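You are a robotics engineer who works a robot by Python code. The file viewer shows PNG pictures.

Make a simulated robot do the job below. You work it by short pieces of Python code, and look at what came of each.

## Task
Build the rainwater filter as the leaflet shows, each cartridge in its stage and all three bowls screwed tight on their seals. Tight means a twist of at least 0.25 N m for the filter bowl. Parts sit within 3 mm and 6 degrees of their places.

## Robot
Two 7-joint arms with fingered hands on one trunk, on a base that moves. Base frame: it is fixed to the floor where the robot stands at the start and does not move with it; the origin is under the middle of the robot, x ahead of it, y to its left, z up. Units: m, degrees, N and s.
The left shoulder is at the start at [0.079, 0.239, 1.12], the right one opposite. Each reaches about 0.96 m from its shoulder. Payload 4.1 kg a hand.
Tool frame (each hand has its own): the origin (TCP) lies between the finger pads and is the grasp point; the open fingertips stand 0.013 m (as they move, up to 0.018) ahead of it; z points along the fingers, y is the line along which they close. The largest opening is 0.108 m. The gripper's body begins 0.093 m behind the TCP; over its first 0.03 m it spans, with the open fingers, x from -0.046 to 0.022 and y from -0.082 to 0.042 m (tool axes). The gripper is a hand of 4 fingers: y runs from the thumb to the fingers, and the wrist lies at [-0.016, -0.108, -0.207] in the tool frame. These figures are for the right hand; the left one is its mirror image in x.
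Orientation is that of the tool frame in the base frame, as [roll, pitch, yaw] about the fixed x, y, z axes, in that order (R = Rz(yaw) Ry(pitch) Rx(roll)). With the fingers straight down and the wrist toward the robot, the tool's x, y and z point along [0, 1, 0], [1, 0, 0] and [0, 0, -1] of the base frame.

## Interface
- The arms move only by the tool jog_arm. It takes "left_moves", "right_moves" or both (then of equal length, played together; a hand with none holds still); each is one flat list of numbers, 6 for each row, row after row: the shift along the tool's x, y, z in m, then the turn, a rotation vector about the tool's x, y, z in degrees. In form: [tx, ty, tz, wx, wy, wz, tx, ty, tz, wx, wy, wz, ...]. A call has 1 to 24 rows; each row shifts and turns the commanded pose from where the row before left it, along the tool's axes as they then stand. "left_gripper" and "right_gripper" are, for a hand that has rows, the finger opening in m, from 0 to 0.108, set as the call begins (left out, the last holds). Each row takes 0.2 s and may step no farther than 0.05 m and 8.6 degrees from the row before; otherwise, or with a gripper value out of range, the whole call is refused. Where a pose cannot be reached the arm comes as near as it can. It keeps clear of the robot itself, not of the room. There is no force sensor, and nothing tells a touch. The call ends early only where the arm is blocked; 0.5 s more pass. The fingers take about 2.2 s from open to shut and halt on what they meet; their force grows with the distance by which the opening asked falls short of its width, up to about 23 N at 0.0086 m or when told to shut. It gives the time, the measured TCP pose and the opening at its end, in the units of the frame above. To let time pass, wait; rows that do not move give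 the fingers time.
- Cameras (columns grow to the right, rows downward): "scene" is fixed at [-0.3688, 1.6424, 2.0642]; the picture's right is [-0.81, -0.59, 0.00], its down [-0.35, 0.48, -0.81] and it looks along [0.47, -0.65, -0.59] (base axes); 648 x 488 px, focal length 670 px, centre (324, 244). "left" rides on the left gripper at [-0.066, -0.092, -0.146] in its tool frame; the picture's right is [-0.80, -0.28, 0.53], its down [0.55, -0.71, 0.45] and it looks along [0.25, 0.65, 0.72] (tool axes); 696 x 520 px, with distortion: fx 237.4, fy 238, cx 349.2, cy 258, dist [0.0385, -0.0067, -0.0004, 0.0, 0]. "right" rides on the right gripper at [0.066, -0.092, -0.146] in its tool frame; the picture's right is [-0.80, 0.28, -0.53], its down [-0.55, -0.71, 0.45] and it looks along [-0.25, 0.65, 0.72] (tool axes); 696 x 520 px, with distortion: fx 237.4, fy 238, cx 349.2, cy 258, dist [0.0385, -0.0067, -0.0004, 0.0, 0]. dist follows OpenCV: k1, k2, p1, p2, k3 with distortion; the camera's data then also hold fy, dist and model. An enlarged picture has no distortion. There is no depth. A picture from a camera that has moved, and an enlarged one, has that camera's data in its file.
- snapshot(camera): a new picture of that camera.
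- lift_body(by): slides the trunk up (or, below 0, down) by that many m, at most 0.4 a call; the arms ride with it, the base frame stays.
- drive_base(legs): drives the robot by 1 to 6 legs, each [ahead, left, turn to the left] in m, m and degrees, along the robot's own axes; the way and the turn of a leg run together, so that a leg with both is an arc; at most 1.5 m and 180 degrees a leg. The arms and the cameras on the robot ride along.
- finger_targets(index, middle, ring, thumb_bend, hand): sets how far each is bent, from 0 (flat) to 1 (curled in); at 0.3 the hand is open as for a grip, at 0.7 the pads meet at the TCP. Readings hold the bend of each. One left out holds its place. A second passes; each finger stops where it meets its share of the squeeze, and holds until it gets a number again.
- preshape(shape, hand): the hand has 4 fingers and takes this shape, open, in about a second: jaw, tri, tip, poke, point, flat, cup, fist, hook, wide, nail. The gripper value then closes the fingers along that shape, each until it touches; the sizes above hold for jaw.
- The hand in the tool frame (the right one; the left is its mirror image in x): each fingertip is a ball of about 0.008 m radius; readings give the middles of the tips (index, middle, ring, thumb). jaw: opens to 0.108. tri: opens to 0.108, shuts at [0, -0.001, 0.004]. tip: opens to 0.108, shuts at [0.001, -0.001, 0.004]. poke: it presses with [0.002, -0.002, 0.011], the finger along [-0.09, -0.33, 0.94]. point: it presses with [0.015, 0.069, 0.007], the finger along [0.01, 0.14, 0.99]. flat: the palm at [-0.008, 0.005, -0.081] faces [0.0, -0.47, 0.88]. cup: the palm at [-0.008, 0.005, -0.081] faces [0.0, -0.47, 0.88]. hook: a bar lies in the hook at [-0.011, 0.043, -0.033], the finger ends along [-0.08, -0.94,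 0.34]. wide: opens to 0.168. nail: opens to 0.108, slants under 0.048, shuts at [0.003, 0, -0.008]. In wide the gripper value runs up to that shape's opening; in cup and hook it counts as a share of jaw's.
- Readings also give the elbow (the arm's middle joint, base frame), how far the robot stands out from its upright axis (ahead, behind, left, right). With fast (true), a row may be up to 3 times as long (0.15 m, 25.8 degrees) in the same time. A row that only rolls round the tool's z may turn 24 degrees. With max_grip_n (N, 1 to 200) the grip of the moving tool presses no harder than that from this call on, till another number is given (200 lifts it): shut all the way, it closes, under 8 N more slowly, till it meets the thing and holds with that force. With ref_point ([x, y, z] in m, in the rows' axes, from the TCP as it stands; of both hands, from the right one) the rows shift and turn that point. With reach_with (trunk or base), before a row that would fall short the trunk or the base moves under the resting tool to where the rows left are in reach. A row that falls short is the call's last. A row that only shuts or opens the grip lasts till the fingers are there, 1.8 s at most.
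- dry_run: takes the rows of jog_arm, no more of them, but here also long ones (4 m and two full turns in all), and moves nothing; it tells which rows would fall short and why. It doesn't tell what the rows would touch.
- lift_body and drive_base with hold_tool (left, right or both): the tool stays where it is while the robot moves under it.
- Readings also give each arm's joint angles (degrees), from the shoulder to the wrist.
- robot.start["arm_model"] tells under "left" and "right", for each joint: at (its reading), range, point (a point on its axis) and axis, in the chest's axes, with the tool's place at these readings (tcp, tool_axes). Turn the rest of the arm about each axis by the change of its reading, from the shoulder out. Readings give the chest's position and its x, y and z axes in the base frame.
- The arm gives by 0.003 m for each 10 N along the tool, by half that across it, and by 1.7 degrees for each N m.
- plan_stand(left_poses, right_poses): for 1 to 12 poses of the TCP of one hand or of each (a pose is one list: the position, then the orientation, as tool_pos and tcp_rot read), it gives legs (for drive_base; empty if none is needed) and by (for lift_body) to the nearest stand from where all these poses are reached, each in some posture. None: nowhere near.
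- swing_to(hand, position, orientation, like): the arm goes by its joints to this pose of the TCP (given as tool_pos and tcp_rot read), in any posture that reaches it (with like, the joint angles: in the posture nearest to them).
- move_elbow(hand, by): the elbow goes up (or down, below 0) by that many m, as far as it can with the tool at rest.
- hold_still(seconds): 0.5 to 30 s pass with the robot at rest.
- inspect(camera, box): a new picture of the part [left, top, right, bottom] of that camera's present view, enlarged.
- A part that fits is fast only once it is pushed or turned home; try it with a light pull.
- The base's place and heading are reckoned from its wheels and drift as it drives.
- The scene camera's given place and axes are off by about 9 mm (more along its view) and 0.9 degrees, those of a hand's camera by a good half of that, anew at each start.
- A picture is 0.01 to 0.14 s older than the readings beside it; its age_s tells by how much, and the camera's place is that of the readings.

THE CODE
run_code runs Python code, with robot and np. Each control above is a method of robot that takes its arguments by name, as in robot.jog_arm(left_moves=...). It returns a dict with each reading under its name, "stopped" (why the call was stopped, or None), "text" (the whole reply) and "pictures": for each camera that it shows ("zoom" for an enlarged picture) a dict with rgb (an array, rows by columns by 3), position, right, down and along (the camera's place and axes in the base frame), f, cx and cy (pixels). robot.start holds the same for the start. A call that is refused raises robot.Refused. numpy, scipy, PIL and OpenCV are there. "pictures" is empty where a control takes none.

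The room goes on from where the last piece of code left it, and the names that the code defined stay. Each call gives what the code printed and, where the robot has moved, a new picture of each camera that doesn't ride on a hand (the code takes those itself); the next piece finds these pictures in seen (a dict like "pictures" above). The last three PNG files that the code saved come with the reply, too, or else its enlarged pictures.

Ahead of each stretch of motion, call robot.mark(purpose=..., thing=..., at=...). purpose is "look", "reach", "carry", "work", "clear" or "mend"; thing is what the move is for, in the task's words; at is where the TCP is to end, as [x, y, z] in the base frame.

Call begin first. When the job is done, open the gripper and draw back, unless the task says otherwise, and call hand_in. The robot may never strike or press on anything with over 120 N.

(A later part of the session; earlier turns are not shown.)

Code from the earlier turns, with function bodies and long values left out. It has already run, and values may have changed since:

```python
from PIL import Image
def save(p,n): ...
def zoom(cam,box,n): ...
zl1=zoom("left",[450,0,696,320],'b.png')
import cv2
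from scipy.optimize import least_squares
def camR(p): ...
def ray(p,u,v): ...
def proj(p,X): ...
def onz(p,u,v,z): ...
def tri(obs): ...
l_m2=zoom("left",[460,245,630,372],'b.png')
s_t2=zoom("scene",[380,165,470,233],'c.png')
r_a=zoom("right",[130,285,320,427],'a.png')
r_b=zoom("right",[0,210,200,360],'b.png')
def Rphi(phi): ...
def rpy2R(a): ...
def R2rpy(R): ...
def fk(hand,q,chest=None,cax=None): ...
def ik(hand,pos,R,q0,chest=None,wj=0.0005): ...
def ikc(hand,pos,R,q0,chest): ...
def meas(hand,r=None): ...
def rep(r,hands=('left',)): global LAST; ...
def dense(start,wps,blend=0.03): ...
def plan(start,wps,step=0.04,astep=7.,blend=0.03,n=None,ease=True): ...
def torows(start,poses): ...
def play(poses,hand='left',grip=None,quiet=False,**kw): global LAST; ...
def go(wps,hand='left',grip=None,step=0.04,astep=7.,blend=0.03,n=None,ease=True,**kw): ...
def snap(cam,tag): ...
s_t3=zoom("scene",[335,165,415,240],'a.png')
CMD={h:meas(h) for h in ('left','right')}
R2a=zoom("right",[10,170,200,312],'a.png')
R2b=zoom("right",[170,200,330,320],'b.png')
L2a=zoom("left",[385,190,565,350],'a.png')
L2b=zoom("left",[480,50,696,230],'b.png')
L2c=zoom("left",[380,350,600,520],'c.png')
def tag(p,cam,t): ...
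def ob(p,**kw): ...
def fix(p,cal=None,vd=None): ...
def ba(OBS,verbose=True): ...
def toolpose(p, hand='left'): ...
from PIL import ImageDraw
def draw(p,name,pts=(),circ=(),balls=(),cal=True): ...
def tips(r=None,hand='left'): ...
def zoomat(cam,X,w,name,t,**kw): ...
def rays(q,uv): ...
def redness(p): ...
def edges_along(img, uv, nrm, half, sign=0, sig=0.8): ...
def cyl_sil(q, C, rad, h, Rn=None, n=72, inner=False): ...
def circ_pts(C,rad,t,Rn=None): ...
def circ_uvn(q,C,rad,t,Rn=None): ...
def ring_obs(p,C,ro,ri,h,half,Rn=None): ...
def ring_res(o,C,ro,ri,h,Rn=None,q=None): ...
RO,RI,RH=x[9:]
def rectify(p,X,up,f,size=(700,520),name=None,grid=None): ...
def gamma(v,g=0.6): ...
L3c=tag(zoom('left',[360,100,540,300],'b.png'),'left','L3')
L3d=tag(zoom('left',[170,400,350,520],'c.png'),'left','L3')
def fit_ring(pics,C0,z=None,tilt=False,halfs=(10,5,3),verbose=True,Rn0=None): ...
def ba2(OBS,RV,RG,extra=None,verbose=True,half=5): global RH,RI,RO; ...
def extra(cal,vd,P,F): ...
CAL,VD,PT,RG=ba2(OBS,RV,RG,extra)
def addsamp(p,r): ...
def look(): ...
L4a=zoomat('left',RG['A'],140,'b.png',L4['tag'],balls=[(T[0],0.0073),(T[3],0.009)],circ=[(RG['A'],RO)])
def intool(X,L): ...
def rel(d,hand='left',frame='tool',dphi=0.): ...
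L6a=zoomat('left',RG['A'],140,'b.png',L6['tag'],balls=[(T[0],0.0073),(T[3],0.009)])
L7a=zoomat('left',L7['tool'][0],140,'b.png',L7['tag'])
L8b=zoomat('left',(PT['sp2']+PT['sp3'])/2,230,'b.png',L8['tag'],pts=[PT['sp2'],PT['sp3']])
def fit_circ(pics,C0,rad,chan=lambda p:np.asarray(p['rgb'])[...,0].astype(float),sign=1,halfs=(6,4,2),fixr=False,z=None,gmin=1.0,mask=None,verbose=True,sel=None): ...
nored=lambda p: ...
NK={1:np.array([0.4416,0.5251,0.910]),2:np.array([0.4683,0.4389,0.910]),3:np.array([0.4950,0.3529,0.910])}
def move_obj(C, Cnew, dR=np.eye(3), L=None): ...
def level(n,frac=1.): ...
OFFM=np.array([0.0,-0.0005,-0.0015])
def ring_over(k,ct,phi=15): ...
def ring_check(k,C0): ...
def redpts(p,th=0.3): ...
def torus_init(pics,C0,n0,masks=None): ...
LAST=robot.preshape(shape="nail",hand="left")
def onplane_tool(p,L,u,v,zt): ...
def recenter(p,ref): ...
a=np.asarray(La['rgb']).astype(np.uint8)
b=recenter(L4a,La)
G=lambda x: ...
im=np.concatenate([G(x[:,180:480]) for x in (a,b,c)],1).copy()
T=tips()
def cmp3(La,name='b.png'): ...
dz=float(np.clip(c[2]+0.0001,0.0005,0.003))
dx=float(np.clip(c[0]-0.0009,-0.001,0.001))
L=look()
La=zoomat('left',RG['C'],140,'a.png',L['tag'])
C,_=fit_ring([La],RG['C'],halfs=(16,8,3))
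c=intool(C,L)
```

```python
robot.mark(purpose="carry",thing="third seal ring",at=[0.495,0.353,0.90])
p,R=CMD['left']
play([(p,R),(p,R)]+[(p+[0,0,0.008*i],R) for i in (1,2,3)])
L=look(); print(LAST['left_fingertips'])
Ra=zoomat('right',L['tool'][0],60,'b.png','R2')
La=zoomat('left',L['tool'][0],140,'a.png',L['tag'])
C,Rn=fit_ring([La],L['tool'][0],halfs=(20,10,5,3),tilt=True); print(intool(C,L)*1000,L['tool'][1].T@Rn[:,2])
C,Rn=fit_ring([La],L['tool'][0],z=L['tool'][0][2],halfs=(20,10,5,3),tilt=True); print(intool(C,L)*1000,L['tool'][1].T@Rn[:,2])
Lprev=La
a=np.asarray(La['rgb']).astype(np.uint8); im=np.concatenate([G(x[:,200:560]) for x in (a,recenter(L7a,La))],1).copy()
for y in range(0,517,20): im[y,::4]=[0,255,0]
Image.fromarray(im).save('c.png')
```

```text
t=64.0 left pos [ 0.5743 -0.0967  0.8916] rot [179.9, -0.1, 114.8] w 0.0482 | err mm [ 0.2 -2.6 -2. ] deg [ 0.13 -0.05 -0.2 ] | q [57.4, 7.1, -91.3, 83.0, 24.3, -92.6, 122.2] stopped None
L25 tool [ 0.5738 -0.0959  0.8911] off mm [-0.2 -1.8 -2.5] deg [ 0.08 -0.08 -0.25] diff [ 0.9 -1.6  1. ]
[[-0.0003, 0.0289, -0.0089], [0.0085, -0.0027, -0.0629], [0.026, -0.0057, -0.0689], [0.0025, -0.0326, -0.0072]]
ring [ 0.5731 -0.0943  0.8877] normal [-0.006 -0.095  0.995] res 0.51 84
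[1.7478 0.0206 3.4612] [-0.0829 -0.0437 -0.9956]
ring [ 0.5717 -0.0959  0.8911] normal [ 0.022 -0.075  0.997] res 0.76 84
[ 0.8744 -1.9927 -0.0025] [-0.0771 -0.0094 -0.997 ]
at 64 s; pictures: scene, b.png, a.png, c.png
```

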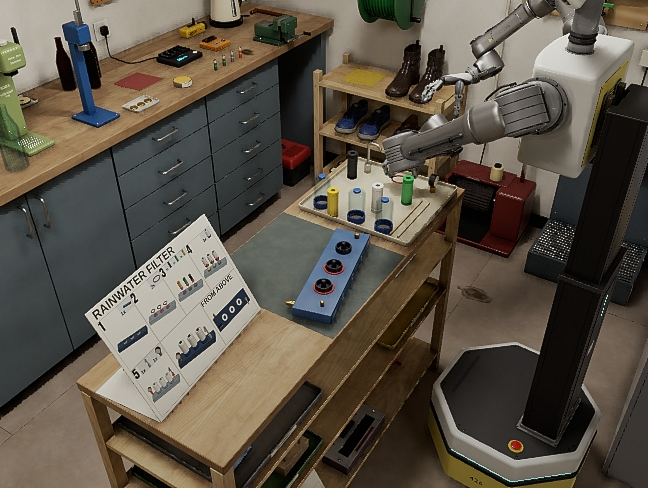

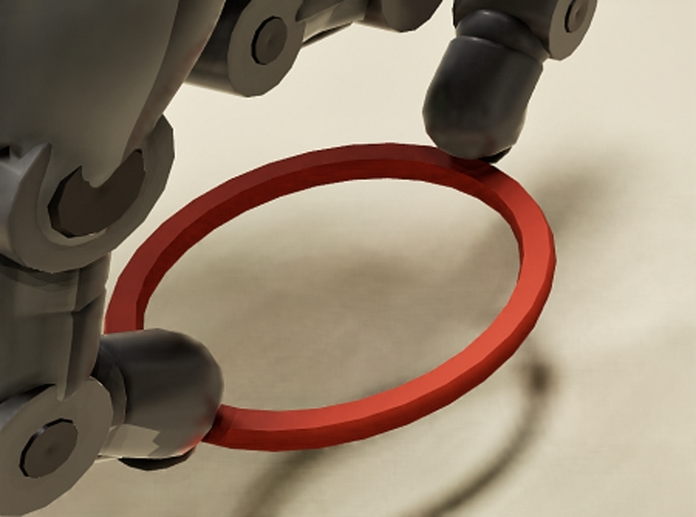

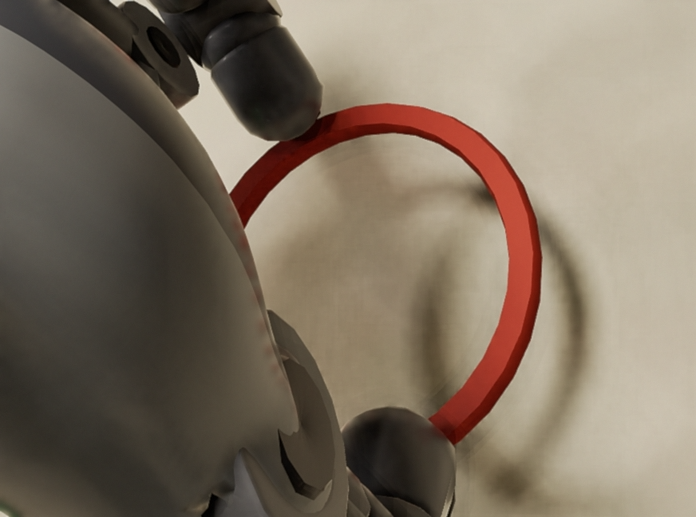

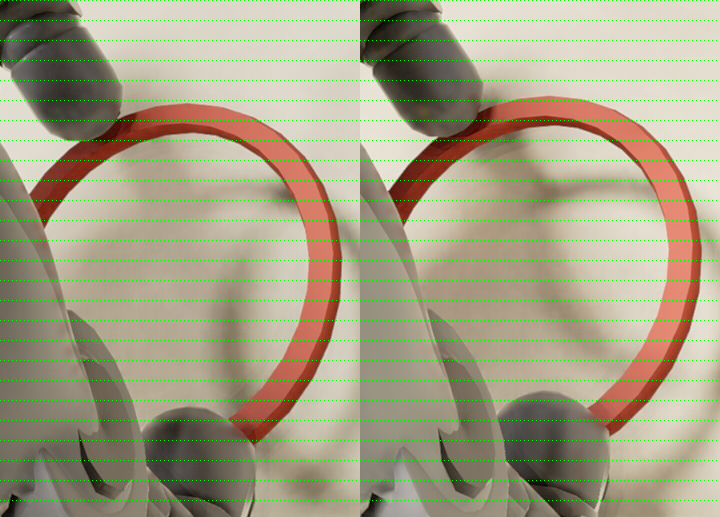

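```python
p,R=CMD['left']
go([(np.r_[p[:2]+[-0.002,0.015],1.005],Rphi(22))],step=0.04)
L=look(); print(LAST['left_fingertips'])
La=zoomat('left',L['tool'][0],140,'a.png',L['tag'])
C,Rn=fit_ring([La],L['tool'][0],halfs=(20,10,5,3),tilt=True); print(intool(C,L)*1000,L['tool'][1].T@Rn[:,2])
C,Rn=fit_ring([La],L['tool'][0],z=L['tool'][0][2],halfs=(20,10,5,3),tilt=True); print(intool(C,L)*1000,L['tool'][1].T@Rn[:,2])
a=np.asarray(La['rgb']).astype(np.uint8); b=recenter(Lprev,La); im=np.concatenate([G(x[:,200:560]) for x in (a,b)],1).copy()
for y in range(0,517,20): im[y,::4]=[0,255,0]
Image.fromarray(im).save('c.png')
Ra=zoomat('right',L['tool'][0],60,'b.png','R2')
```

```text
t=65.4 left pos [ 0.5711 -0.082   1.0049] rot [179.7, 0.0, 111.9] w 0.0482 | err mm [-1.  -2.9 -0.1] deg [ 0.11 -0.28 -0.1 ] | q [63.1, 14.0, -83.6, 100.7, 29.2, -104.0, 118.6] stopped None
L26 tool [ 0.5711 -0.0817  1.0051] off mm [-1.  -2.5  0.1] deg [ 0.09 -0.28 -0.2 ] diff [ 0.  -0.7 -0.4]
[[-0.0003, 0.0289, -0.0089], [0.0085, -0.0027, -0.0629], [0.026, -0.0057, -0.0689], [0.0025, -0.0326, -0.0072]]
ring [ 0.571  -0.0795  1.0002] normal [-0.021 -0.127  0.992] res 0.52 86
[2.0391 0.7346 4.8903] [-0.1102 -0.0612 -0.992 ]
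ring [ 0.5688 -0.0817  1.0051] normal [ 0.023 -0.102  0.995] res 1.05 82
[ 0.8188 -2.0888 -0.0106] [-0.1036 -0.0117 -0.9946]
at 65 s; pictures: scene, a.png, c.png, b.png
```

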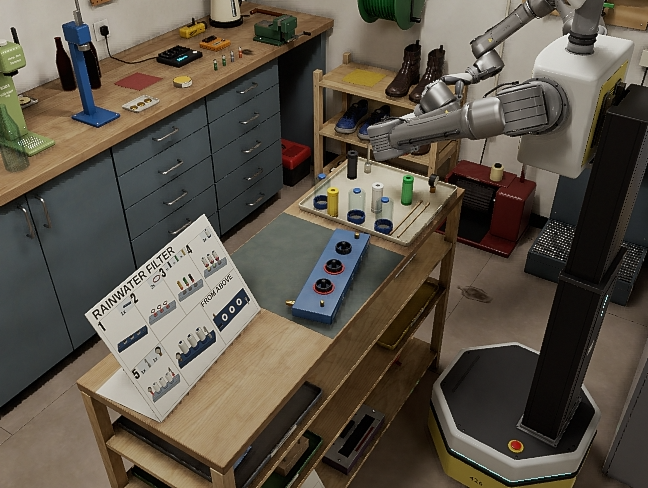

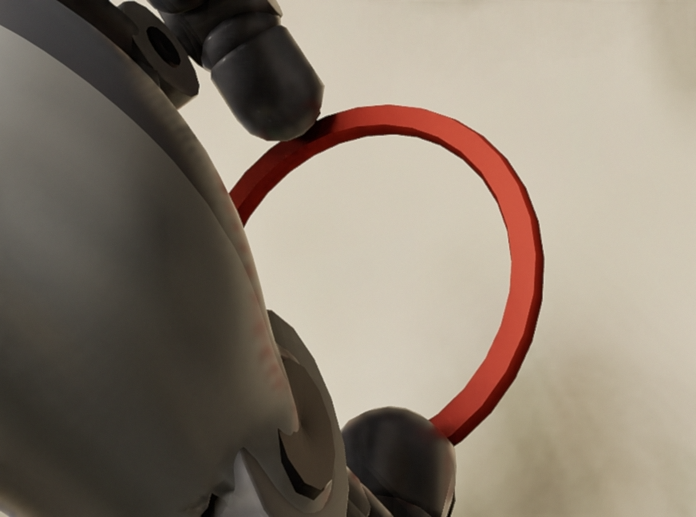

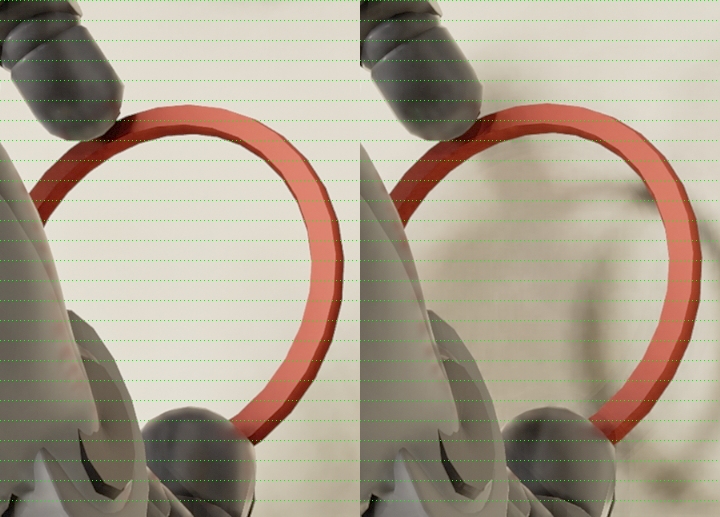

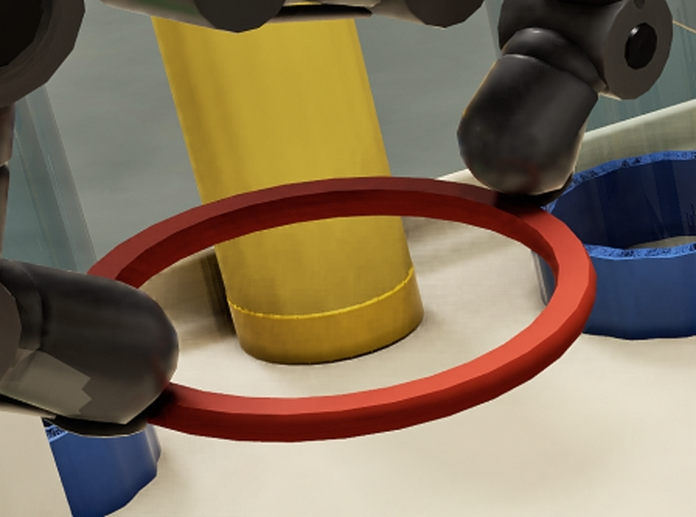

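```python
p,R=CMD['left']; Rg=Rphi(15); Rg=level(Rg@np.array([-0.135,-0.01,-0.99]))@Rg; ct=np.array([0.0008,-0.0012,0.0015])
tg=np.r_[NK[3][:2],0.927]-Rg@ct-np.array([0.0003,0,-0.0017])
go([(np.r_[tg[:2]+[0.003,-0.012],1.0],Rg),(tg,Rg)],blend=0.06,step=0.045)
L,C,Rn,n=ring_check(3,np.r_[NK[3][:2],0.927])
```

```text
t=68.5 left pos [0.4978 0.3514 0.931 ] rot [-179.4, 7.6, 104.8] w 0.0477 | err mm [ 1.8 -1.2  0.7] deg [ 0.15  0.06 -0.24] | q [33.0, 77.4, -84.6, 121.2, 0.3, -50.0, 114.0] stopped None
L27 tool [0.4975 0.3512 0.931 ] off mm [ 1.5 -1.4  0.7] deg [ 0.16  0.01 -0.22] diff [0.6 0.3 0.1]
ring [0.4962 0.3517 0.9287] normal [-0.023 -0.032  0.999] res 0.7 156
in tool [ 1.0803 -1.0859  2.1731]
circ [0.4944 0.3537 0.9106 0.0201] res 0.16 [16, 52]
ring-neck [ 1.8243 -1.9285 18.0294] [ 1.2421 -1.1781 18.669 ]
at 69 s; pictures: scene, a.png, b.png
```

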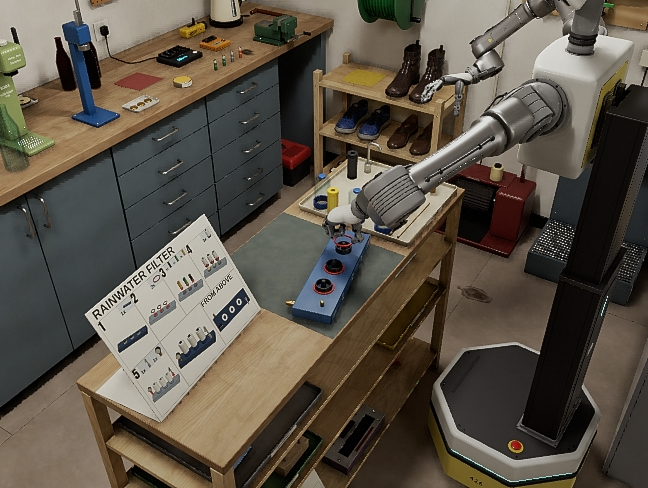

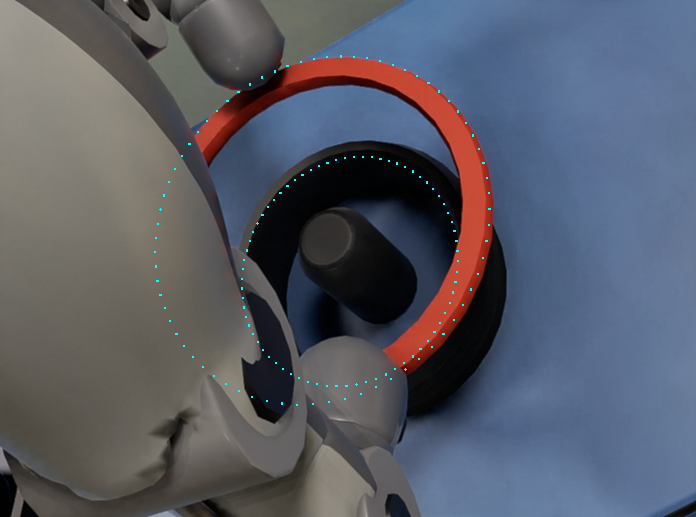

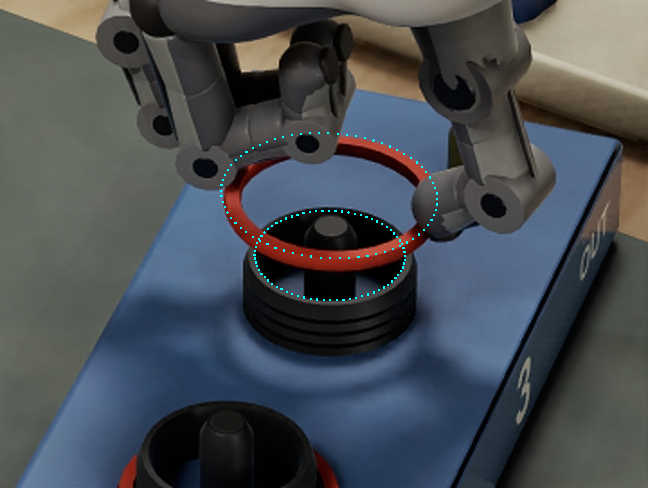

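```python
go([rel([-0.0013,0.0013,-0.011],frame='base')],step=0.006)
L,C,Rn,n=ring_check(3,np.r_[NK[3][:2],0.917])
e=C-(n+NK[3])/2; print(e)
if np.linalg.norm(e[:2])<0.003 and C[2]>0.912:
    p,R=CMD['left']; d=np.r_[-e[:2],0]
    go([(p+d+[0,0,-0.002],R),(p+d+[0,0,0.8985-C[2]],R)],step=0.005,blend=0.001)
    L,C,Rn,n=ring_check(3,np.r_[NK[3][:2],0.899])
    Ra=zoomat('right',NK[3],60,'c.png','R2')
```

```text
t=70.3 left pos [0.4949 0.354  0.9174] rot [-179.4, 7.6, 104.8] w 0.0477 | err mm [ 0.2  0.1 -1.9] deg [ 0.15  0.06 -0.24] | q [31.6, 76.3, -84.3, 119.4, -1.1, -49.3, 114.5] stopped None
L28 tool [0.4956 0.3538 0.9171] off mm [ 0.8 -0.2 -2.1] deg [ 0.13  0.04 -0.26] diff [-1.3  0.5  0.5]
ring [0.4937 0.3539 0.9161] normal [-0.012 -0.026  1.   ] res 0.99 171
in tool [ 0.7637 -1.7831  0.9156]
circ [0.4953 0.3532 0.9103 0.0201] res 0.49 [59, 55]
ring-neck [-1.6667  0.7706  5.8613] [-1.3425  1.0341  6.1492]
[-0.0015  0.0009  0.006 ]
t=72.0 left pos [0.4967 0.3519 0.9009] rot [-179.5, 7.5, 104.7] w 0.0499 | err mm [ 0.5 -1.1 -0.7] deg [ 0.28 -0.01 -0.33] | q [30.3, 74.3, -83.9, 116.8, -2.6, -48.6, 114.9] stopped None
L29 tool [0.4967 0.352  0.9003] off mm [ 0.4 -1.1 -1.3] deg [ 0.22 -0.03 -0.26] diff [ 0.1 -0.2  1.2]
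ring [0.4956 0.3522 0.8991] normal [0.024 0.069 0.997] res 1.29 120
in tool [ 0.6921 -0.9796  1.1667]
circ [0.4953 0.3524 0.9095 0.0201] res 0.16 [9, 50]
ring-neck [  0.3102  -0.1547 -10.4702] [  0.5724  -0.6519 -10.95  ]
at 72 s; pictures: scene, a.png, b.png, c.png
```

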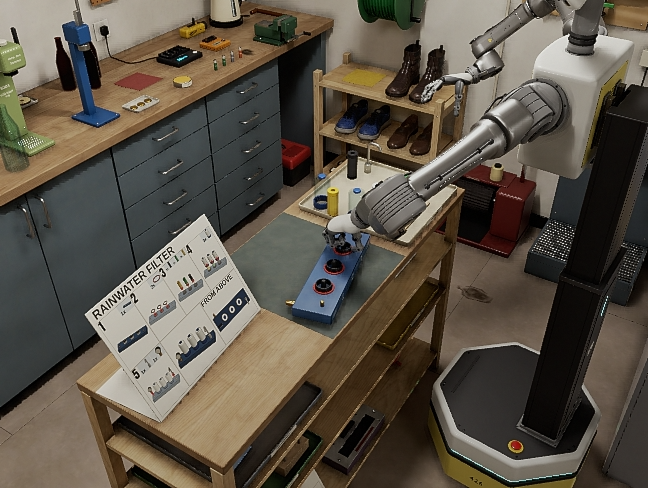

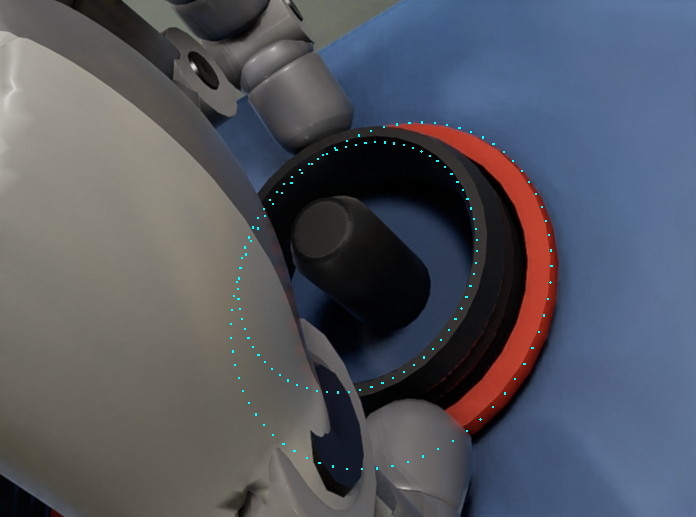

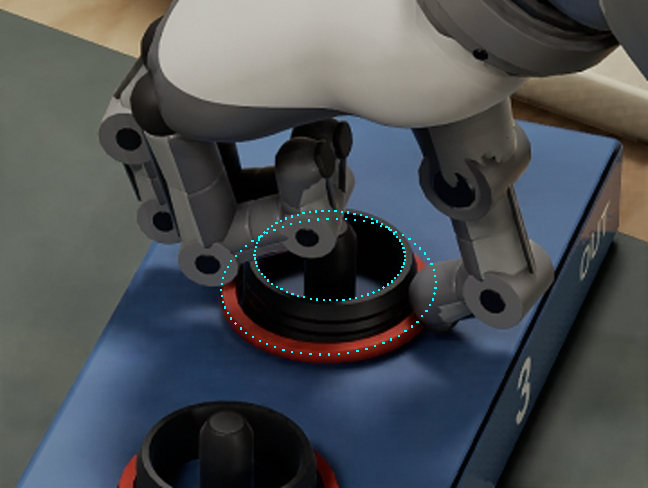

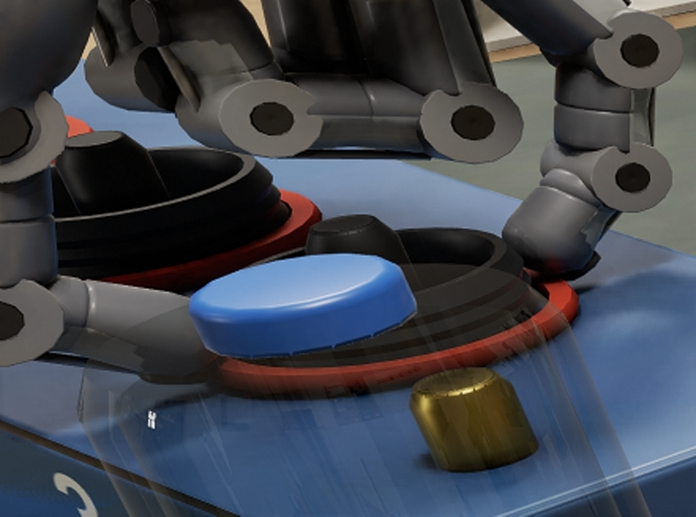

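```python
rgbf=lambda p:np.asarray(p['rgb']).astype(float)
for k,pics in (('yel',[r_b,L2a,L3d,R2b,zl1]),('green',[s_t2,R2a]),('black',[r_a,L3c,L2b,R2b])):
    a=fit_circ(pics,PT[k],0.007,chan=rgbf,sign=0,halfs=(5,3,2)); b=fit_circ(pics,PT[k],0.017,chan=rgbf,sign=0,halfs=(6,3,2))
sp=fit_circ([L8b,L2c,l_m2],PT['sp3'],0.004,chan=rgbf,sign=0,halfs=(4,3,2))
Y=PT['yel']
draw(R2b,'a.png',circ=[(Y,0.017),(np.r_[Y[:2],0.864],0.017),(PT['bA'],0.011),(np.r_[PT['bA'][:2],0.864],0.029),(np.r_[PT['bA'][:2],0.882],0.029),(np.r_[PT['bA'][:2],0.968],0.024),(np.r_[PT['bA'][:2],0.962],0.028)])
B=PT['bB']
draw(s_t3,'b.png',circ=[(B,0.011),(np.r_[B[:2],0.864],0.029),(np.r_[B[:2],0.882],0.029),(np.r_[B[:2],0.968],0.024),(np.r_[B[:2],0.962],0.028)])
draw(L8b,'c.png',circ=[(np.r_[NK[k][:2],z],0.0063) for k in (2,3) for z in (0.893,0.915)])
```

```text
circ [0.6493 0.1884 0.9594 0.0077] res 0.32 [90, 90, 90, 90, 90]
circ [0.6493 0.1884 0.9591 0.0181] res 0.27 [73, 90, 63, 90, 90]
circ [ 0.4957 -0.013   0.9592  0.0077] res 0.23 [90, 90]
circ [ 0.4957 -0.0128  0.9589  0.0181] res 0.29 [90, 90]
circ [ 0.7326 -0.0458  0.9593  0.0077] res 0.29 [90, 90, 90, 90]
circ [ 0.7326 -0.0458  0.9592  0.0179] res 0.29 [90, 88, 90, 90]
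circ [0.495  0.3529 0.9212 0.0044] res 0.37 [90, 90, 90]
at 72 s; pictures: a.png, b.png, c.png
```

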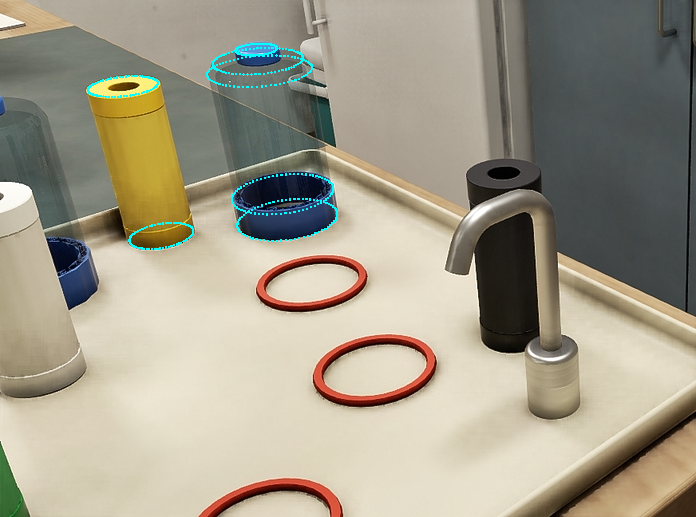

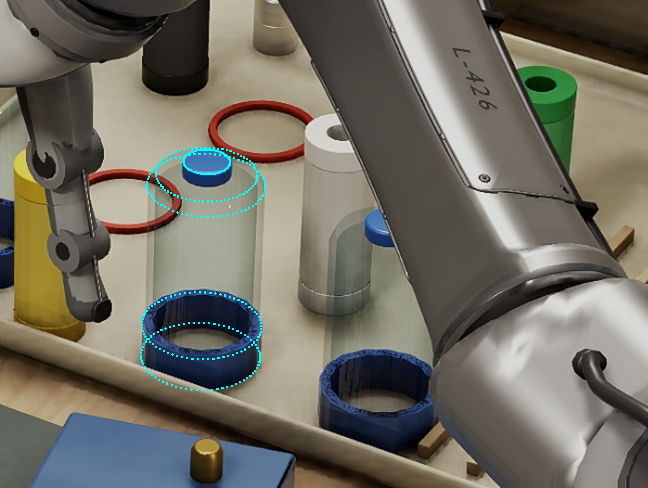

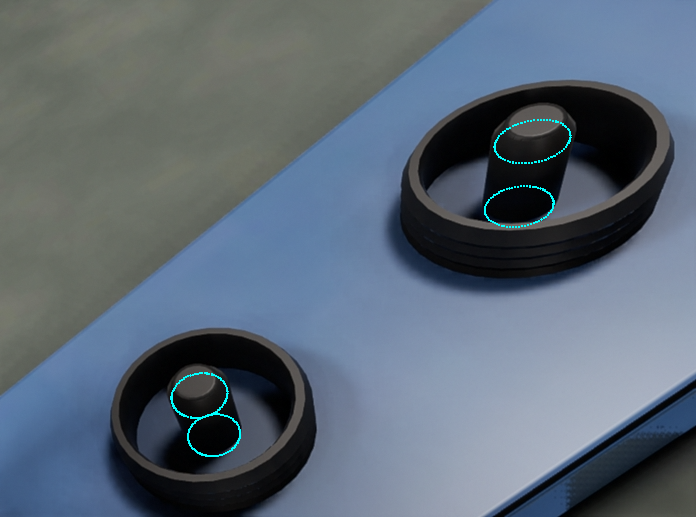

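```python
CT={'yel':np.array([0.6493,0.1884,0.9592]),'green':np.array([0.4957,-0.0129,0.9592]),'black':np.array([0.7326,-0.0458,0.9592])}
def dry(wps,start=None):
    st=start or CMD['left']; ps=plan(st,wps,step=0.2,astep=22,ease=False,n=8,blend=0.001)
    return robot.dry_run(left_moves=torows(CMD['left'],ps))['text'].split('\n')[0]
p,R=CMD['left']
for phi in (65,75,86,-80,-100):
    print(phi,dry([(p+[0,0,0.11],Rphi(15)),(np.r_[CT['yel'][:2],1.02],Rphi(phi)),(np.r_[CT['yel'][:2],0.945],Rphi(phi)),(np.r_[CT['yel'][:2],1.09],Rphi(phi)),(np.r_[NK[1][:2],1.05],Rphi(15))]))
print(LAST['text'])
```

```text
65 every row is in reach
75 every row is in reach
86 every row is in reach
-80 every row is in reach
-100 every row is in reach
time_s: 72.0
left_tool_pos: [0.4967, 0.3519, 0.9009]
left_tcp_rot: [-179.5, 7.5, 104.7]
left_grip_width: 0.0499
left_shape: nail
left_bend: [0.59, 1.0, 1.0, 0.29]
left_fingertips: [[-0.0002, 0.0296, -0.0071], [0.0085, -0.0027, -0.0629], [0.0267, -0.0049, -0.0705], [0.0027, -0.0327, -0.008]]
left_joint angles: [30.3, 74.3, -83.9, 116.8, -2.6, -48.6, 114.9]
left_elbow: [0.2034, 0.5895, 1.2871]
right_tool_pos: [0.5684, -0.3492, 1.06]
right_tcp_rot: [157.2, -33.7, 127.0]
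right_grip_width: 0.1077
right_shape: jaw
right_bend: [0.3, 0.3, 0.3, 0.3]
right_fingertips: [[0.009, 0.0609, 0.0039], [-0.0109, 0.0627, 0.0043], [-0.0281, 0.0621, -0.0005], [-0.007, -0.0609, 0.0017]]
right_joint angles: [78.8, 79.3, -119.8, 86.1, -145.3, -40.5, -94.7]
right_elbow: [0.286, -0.563, 1.4487]
left joints allow a turn about the tool's z of: [350.0, -100.0]
trunk travel left (down, up): [-0.895, 0.045]
robot x, y, heading: [0.0004, -0.0011, -0.0]
stands out: [0.652, 0.289, 0.665, 0.637]
chest position: [0.0048, 0.0004, 1.3877]
chest axes: [[1.0, 0.0, -0.0032], [0.0, 1.0, 0.0002], [0.0032, -0.0002, 1.0]]
at 72 s; pictures: scene
```

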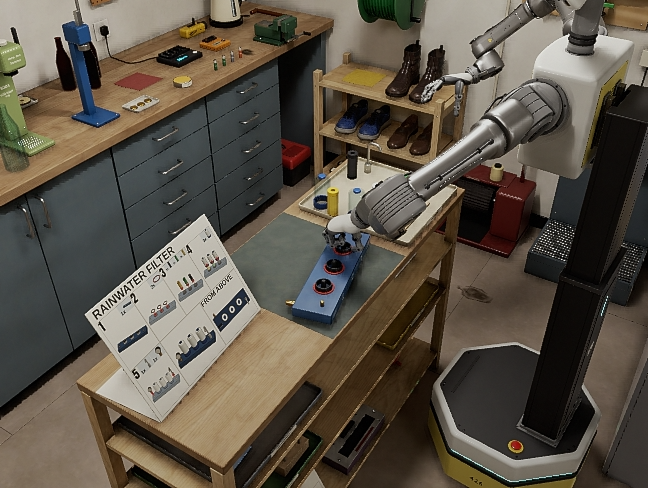

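```python
robot.mark(purpose="clear",thing="third seal ring",at=[0.497,0.352,0.96])
go([rel([0,0,0.0003],frame='base')],n=1,grip=0.056,quiet=True,max_grip_n=200)
robot.mark(purpose="reach",thing="yellow cartridge",at=[0.6493,0.1884,0.946])
p,R=CMD['left']; Rg=Rphi(72); OFFT=np.array([-0.0003,-0.001,-0.002]); tg=np.r_[CT['yel'][:2],0.946]-Rg@np.array([0.001,0.0,0])-OFFT
go([(p+[0,0,0.025],R),(np.r_[p[:2]+[0.01,-0.01],1.02],Rphi(25)),(np.r_[tg[:2],1.02],Rg)],blend=[0.012,0.05])
Sa=zoomat('scene',NK[2],100,'b.png','s',circ=[(np.r_[NK[k][:2],0.8965],RO) for k in (1,2,3)])
LAST=robot.preshape(shape="tri",hand="left")
go([(np.r_[tg[:2],0.985],Rg)],grip=0.052,n=5); print(LAST['left_fingertips'])
L=look(); T=tips()
La=zoomat('left',CT['yel'],200,'a.png',L['tag'],circ=[(CT['yel'],0.018)])
c=fit_circ([La],CT['yel'],0.018,chan=rgbf,sign=0,halfs=(10,5,2),fixr=True,z=0.9592); print(intool(c[:3],L)*1000)
Ra=zoomat('right',CT['yel'],90,'c.png','R2')
```

```text
t=76.3 left pos [0.6498 0.1862 1.0177] rot [179.8, -0.3, 161.5] w 0.0564 | err mm [-0.8 -2.9 -2.3] deg [ 0.28  0.22 -0.5 ] | q [64.4, 37.7, -79.4, 99.3, 50.4, -109.2, 145.6] stopped None
t=79.4 left pos [0.6498 0.188  0.9837] rot [179.8, -0.3, 161.5] w 0.0526 | err mm [-0.8 -1.1 -1.3] deg [ 0.28  0.22 -0.5 ] | q [62.1, 36.0, -81.0, 96.0, 47.5, -106.3, 145.3] stopped None
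[[-0.0089, 0.0334, 0.0042], [0.0106, 0.034, 0.0042], [0.0272, -0.0069, -0.0599], [0.0038, -0.034, 0.0036]]
L30 tool [0.6504 0.1874 0.9836] off mm [-0.2 -1.6 -1.4] deg [ 0.25  0.18 -0.47] diff [-1.2  1.1  0.2]
circ [0.6501 0.189  0.9592 0.0181] res 0.32 [90]
[ 0.687   1.3443 24.4182]
at 79 s; pictures: scene, b.png, a.png, c.png
```

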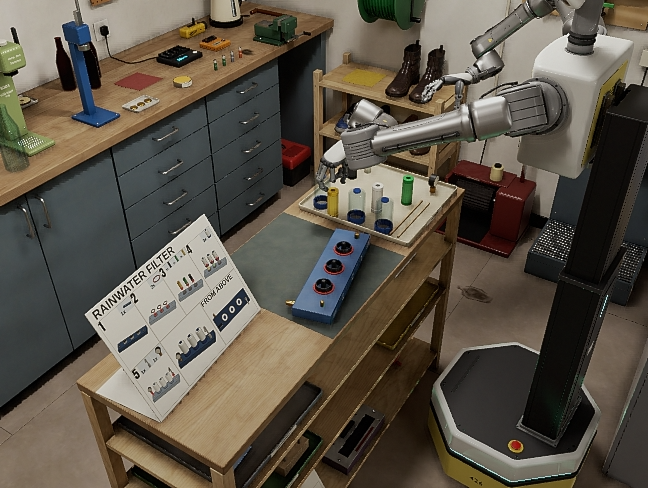

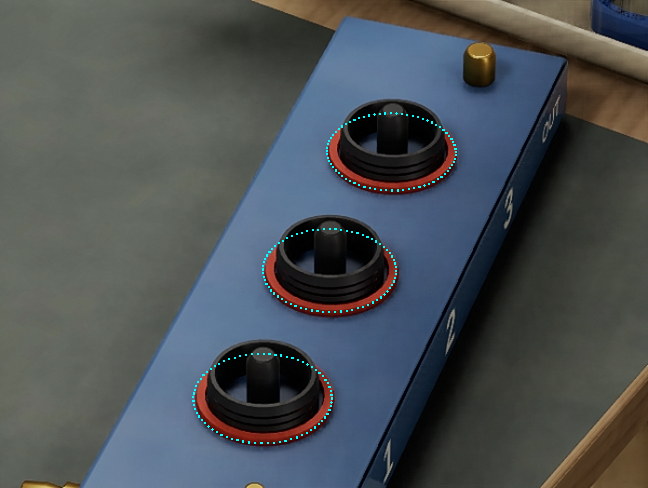

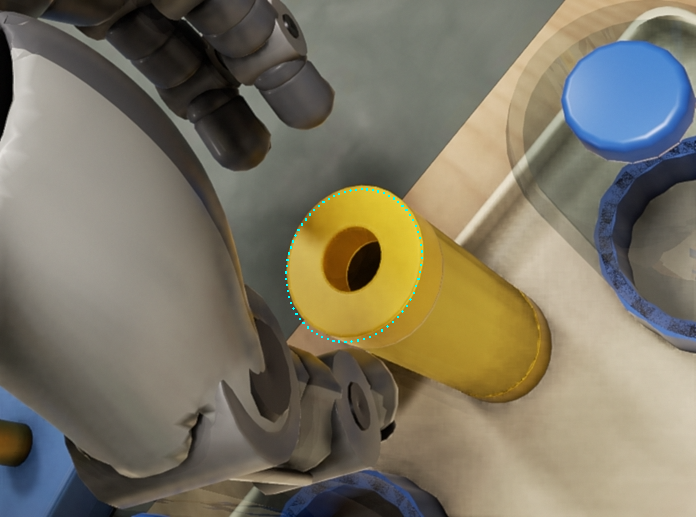

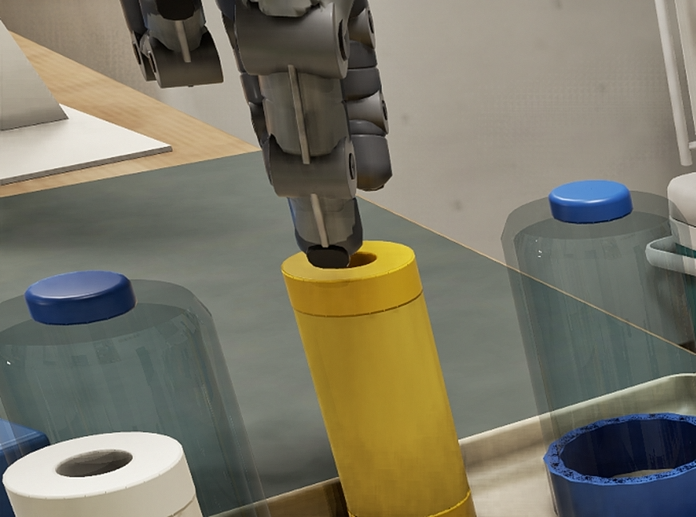

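```python
go([rel([0,0,0.0375])],step=0.015)
go([rel([0,0,0])],n=1,grip=0.0,max_grip_n=18); print(LAST['left_fingertips'])
L=look(); La=zoomat('left',CT['yel']-[0,0,0.04],200,'a.png',L['tag'],circ=[(CT['yel'],0.018),(np.r_[CT['yel'][:2],0.864],0.018)])
Ra=zoomat('right',CT['yel']-[0,0,0.03],110,'c.png','R2')
```

```text
t=80.8 left pos [0.6519 0.1872 0.9467] rot [179.8, -0.3, 161.5] w 0.0526 | err mm [ 1.3 -1.9 -0.8] deg [ 0.28  0.22 -0.5 ] | q [60.1, 33.8, -83.3, 91.4, 45.2, -102.5, 145.3] stopped None
t=82.3 left pos [0.6519 0.1874 0.9466] rot [179.8, -0.3, 161.5] w 0.0306 | err mm [ 1.3 -1.7 -0.9] deg [ 0.28  0.22 -0.5 ] | q [60.1, 33.9, -83.3, 91.4, 45.2, -102.4, 145.3] stopped None
[[-0.0097, 0.0188, 0.0039], [0.0097, 0.0217, 0.004], [0.0272, -0.0071, -0.0613], [0.0012, -0.0242, 0.0032]]
L31 tool [0.6515 0.1874 0.9462] off mm [ 1.  -1.7 -1.3] deg [ 0.23  0.17 -0.48] diff [ 0.7 -0.   0.8]
at 82 s; pictures: scene, a.png, c.png
```

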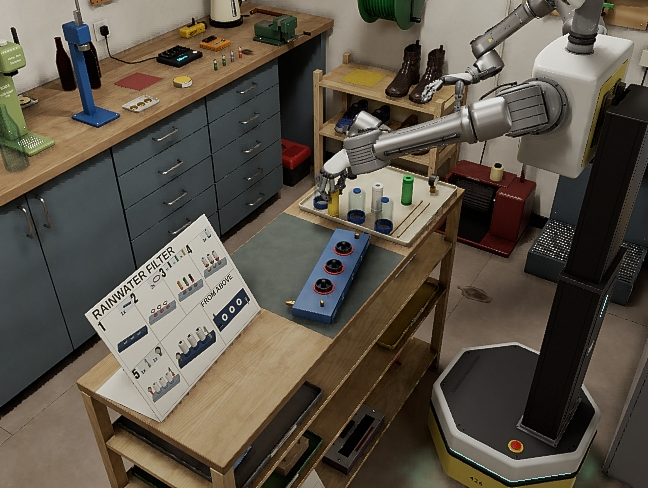

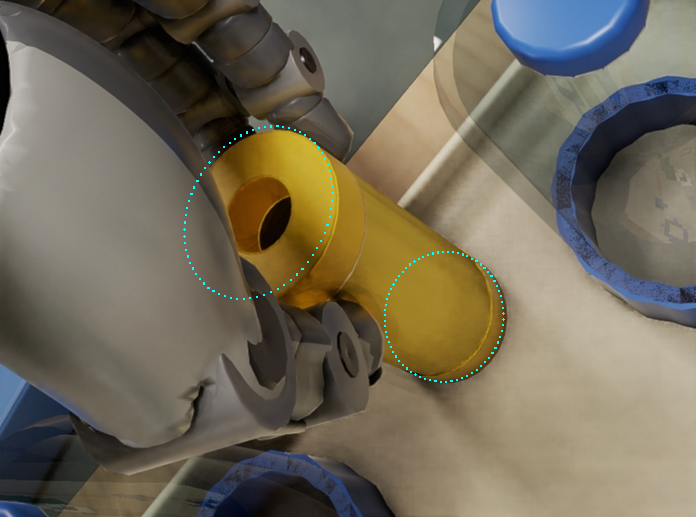

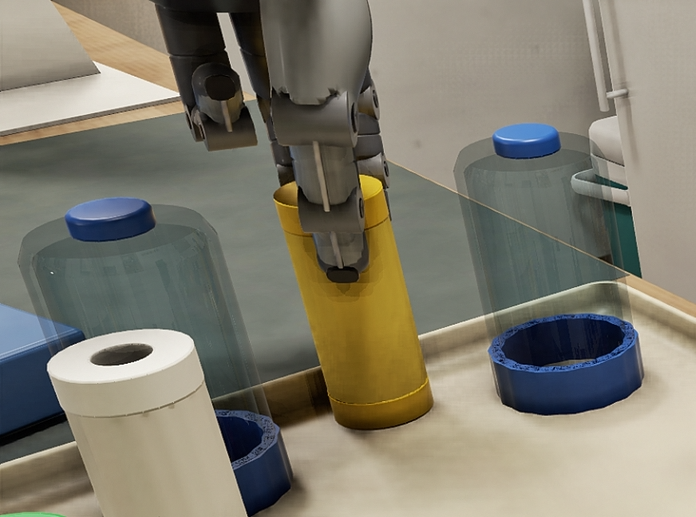

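```python
def cyl_model(q,B,Rn,rad,h0,h1,hole=None,nside=24):
    # outline points of a cylinder between heights h0..h1 over its base centre B: list of (3D point, 3D tangent, 3D outward)
    ax=Rn[:,2]; v=q['position']-B; vp=v-ax*(v@ax); D=np.linalg.norm(vp); e1=vp/D; e2=np.cross(ax,e1); a=np.arccos(rad/D)
    P=[];Tn=[];On=[]
    for sg in (1,-1):
        e=e1*np.cos(a)+sg*e2*np.sin(a)
        for h in np.linspace(h0+0.002,h1-0.002,nside): P.append(B+ax*h+rad*e);Tn.append(ax);On.append(e)
    if h0==0:
        for t in np.linspace(-a*0.95,a*0.95,30):
            e=e1*np.cos(t)+e2*np.sin(t); P.append(B+rad*e);Tn.append(np.cross(ax,e));On.append(e)
    if hole is not None:
        for rr,hh in hole:
            for t in np.linspace(0,2*np.pi,30,endpoint=False):
                e=e1*np.cos(t)+e2*np.sin(t); P.append(B+ax*hh+rr*e);Tn.append(np.cross(ax,e));On.append(e)
    P=np.array(P);Tn=np.array(Tn); uv=proj(q,P); tg=proj(q,P+1e-4*Tn)-uv; nr=np.stack([tg[:,1],-tg[:,0]],1); nr/=np.linalg.norm(nr,axis=1)[:,None]
    return uv,nr
def logrgb(p): return 60*np.log(np.asarray(p['rgb']).astype(float)+25)
def fit_cyl(items,B0,n0,halfs=(10,6,3,2),zprior=None,names=None,chan=logrgb,gmin=0.6):
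    # items: (picture, radius, h0, h1, circles)
    x=np.r_[B0,n0[0]/n0[2],n0[1]/n0[2]]; Q=[fix(it[0]) if 'cam' in it[0] else it[0] for it in items]; IM=[chan(it[0]) for it in items]
    RN=lambda x:level([x[3],x[4],1]).T
    for half in halfs:
        O=[]
        for q,im,it in zip(Q,IM,items):
            uv,nr=cyl_model(q,x[:3],RN(x),*it[1:]); e,ok,g=edges_along(im,uv,nr,half); O.append((e,ok&(g>gmin)))
        def res(x):
            out=[]
            for q,it,(e,ok) in zip(Q,items,O):
                uv,nr=cyl_model(q,x[:3],RN(x),*it[1:]); out.append(((e-uv)*nr).sum(1)[ok])
            if zprior is not None: out.append([(x[2]-zprior)/0.0004])
            return np.concatenate(out)
        s=least_squares(res,x,loss='cauchy',f_scale=max(0.7,half/5),x_scale=[.001]*3+[.01]*2); x=s.x
    print('cyl',np.round(x[:3],4),'tilt deg',np.round(np.degrees(x[3:5]),2),'res',round(np.median(np.abs(s.fun)),2),[int(o[1].sum()) for o in O])
    if names:
        for q,it,nm in zip(Q,items,names):
            if not nm: continue
            im=Image.fromarray(G(np.asarray(it[0]['rgb']))); d=ImageDraw.Draw(im); uv,_=cyl_model(q,x[:3],RN(x),*it[1:])
            for a in uv-.5: d.ellipse([a[0]-.8,a[1]-.8,a[0]+.8,a[1]+.8],fill=(255,0,255))
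            im.save(nm)
    return x[:3],RN(x)[:,2]
def cart_check(k,bt,nt=np.array([0,0,-1.])):
    L=look(); P,R=L['tool']; B0=P+R@bt
    La=zoomat('left',B0+[0,0,0.04],190,'a.png',L['tag']); Sa=zoomat('scene',B0+[0,0,0.03],80,'b.png','s')
    B,n=fit_cyl([(La,0.018,0,0.07,[(0.0077,0.095)]),(Sa,0.018,0,0.07,None)],B0,R@nt,names=['a.png','b.png'])
    nk=fit_circ([La,Sa],NK[k],0.0201,mask=nored,fixr=True,z=0.910)[:3]
    print('base in tool',intool(B,L)*1000,'axis',R.T@n,'base-neck',(B-nk)*1000,(B-NK[k])*1000)
    return L,B,n,nk
robot.mark(purpose="carry",thing="yellow cartridge",at=[0.4416,0.5251,0.975])
bt=intool(np.r_[CT['yel'][:2]+[0.0008,0],0.8642],L); print(bt)
p,R=CMD['left']; Rg=Rphi(15); tg=np.r_[NK[1][:2],0.929]-Rg@bt-OFFM
go([(np.r_[p[:2],1.035],R),(np.r_[tg[:2],1.035],Rg),(tg,Rg)],blend=[0.025,0.02])
print(LAST['left_fingertips'])
L,B,n,nk=cart_check(1,bt)
Ra=zoomat('right',B+[0,0,0.03],110,'c.png','R2')
```

```text
[0.0013 0.0002 0.082 ]
t=86.5 left pos [0.4423 0.5256 1.0103] rot [-179.9, 0.1, 104.9] w 0.0282 | err mm [ 0.6  1.4 -2.2] deg [-0.12  0.07 -0.1 ] | q [35.4, 103.5, -90.9, 121.6, -2.9, -30.2, 114.6] stopped None
[[-0.0097, 0.0188, 0.0039], [0.0104, 0.0208, 0.004], [0.0274, -0.0045, -0.071], [0.0009, -0.0228, 0.0029]]
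L32 tool [0.4416 0.5257 1.0106] off mm [-0.1  1.4 -1.9] deg [-0.1  -0.   -0.12] diff [ 1.4 -0.2 -0.6]
cyl [0.4404 0.5271 0.9293] tilt deg [0.34 0.1 ] res 0.49 [102, 77]
circ [0.4415 0.5253 0.91   0.02  ] res 0.24 [50, 50]
base in tool [ 1.823  -0.7349 81.2918] axis [-0.0015  0.0057 -1.    ] base-neck [-1.0354  1.8155 19.3207] [-1.1588  2.0125 19.3225]
at 87 s; pictures: scene, a.png, b.png, c.png
```

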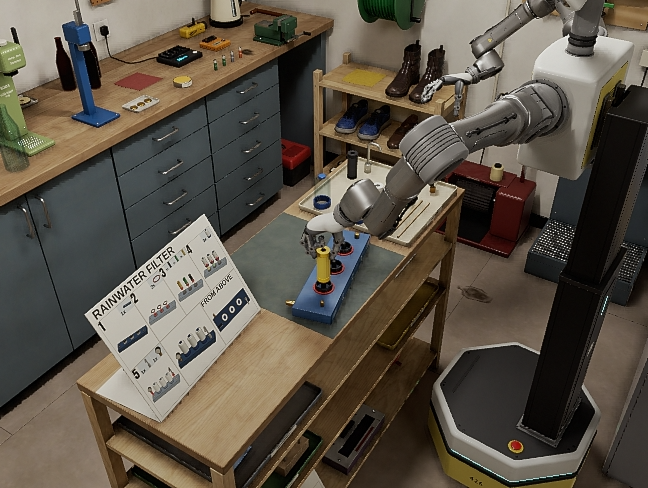

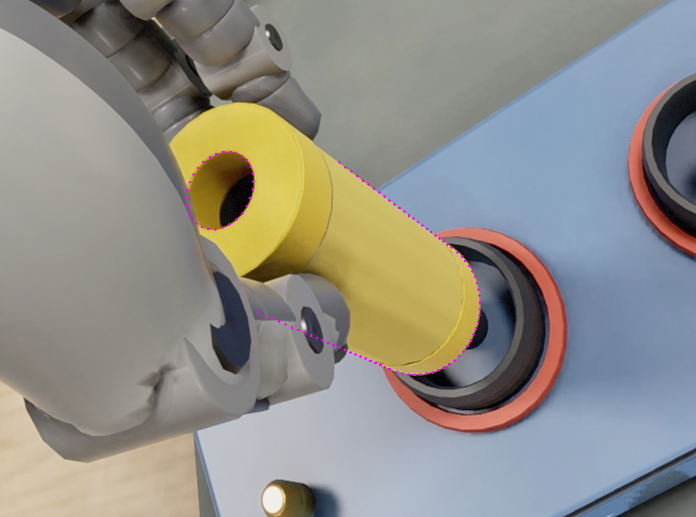

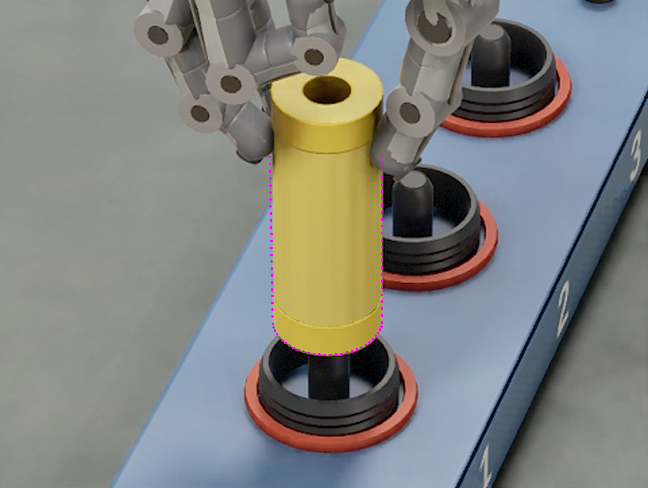

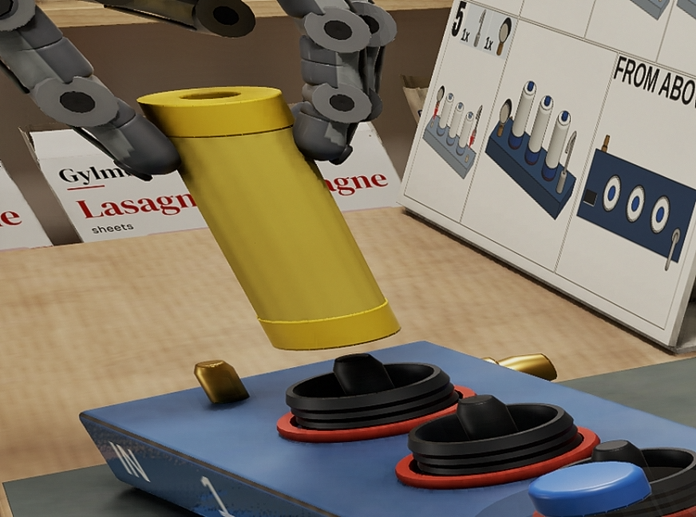

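```python
bt=intool(B,L); p,R=CMD['left']; d=np.array([0.0011,-0.0016,0])
go([(p+d+[0,0,-0.004],R),(p+d+[0,0,-0.018],R)],step=0.005,blend=0.002)
print(LAST['left_fingertips'])
L,B,n,nk=cart_check(1,bt)
```

```text
t=88.2 left pos [0.4455 0.5226 0.9932] rot [-179.9, 0.1, 104.9] w 0.0281 | err mm [ 2.7 -0.  -1.3] deg [-0.12  0.07 -0.1 ] | q [35.8, 100.7, -92.9, 119.3, -5.9, -30.9, 117.2] stopped None
[[-0.0097, 0.0188, 0.0039], [0.0095, 0.022, 0.0042], [0.0274, -0.0045, -0.071], [0.0009, -0.0228, 0.0029]]
L33 tool [0.4452 0.5225 0.9924] off mm [ 2.4 -0.2 -2.1] deg [-0.09  0.03 -0.12] diff [0.6 0.2 1.7]
cyl [0.4431 0.5242 0.9117] tilt deg [ 0.74 -0.44] res 0.55 [102, 77]
circ [0.4424 0.5243 0.91   0.0201] res 0.45 [48, 37]
base in tool [ 2.2698 -1.513  80.6943] axis [-0.0121  0.0096 -0.9999] base-neck [ 0.6558 -0.1208  1.662 ] [ 1.5004 -0.9329  1.6613]
at 88 s; pictures: scene, a.png, b.png
```

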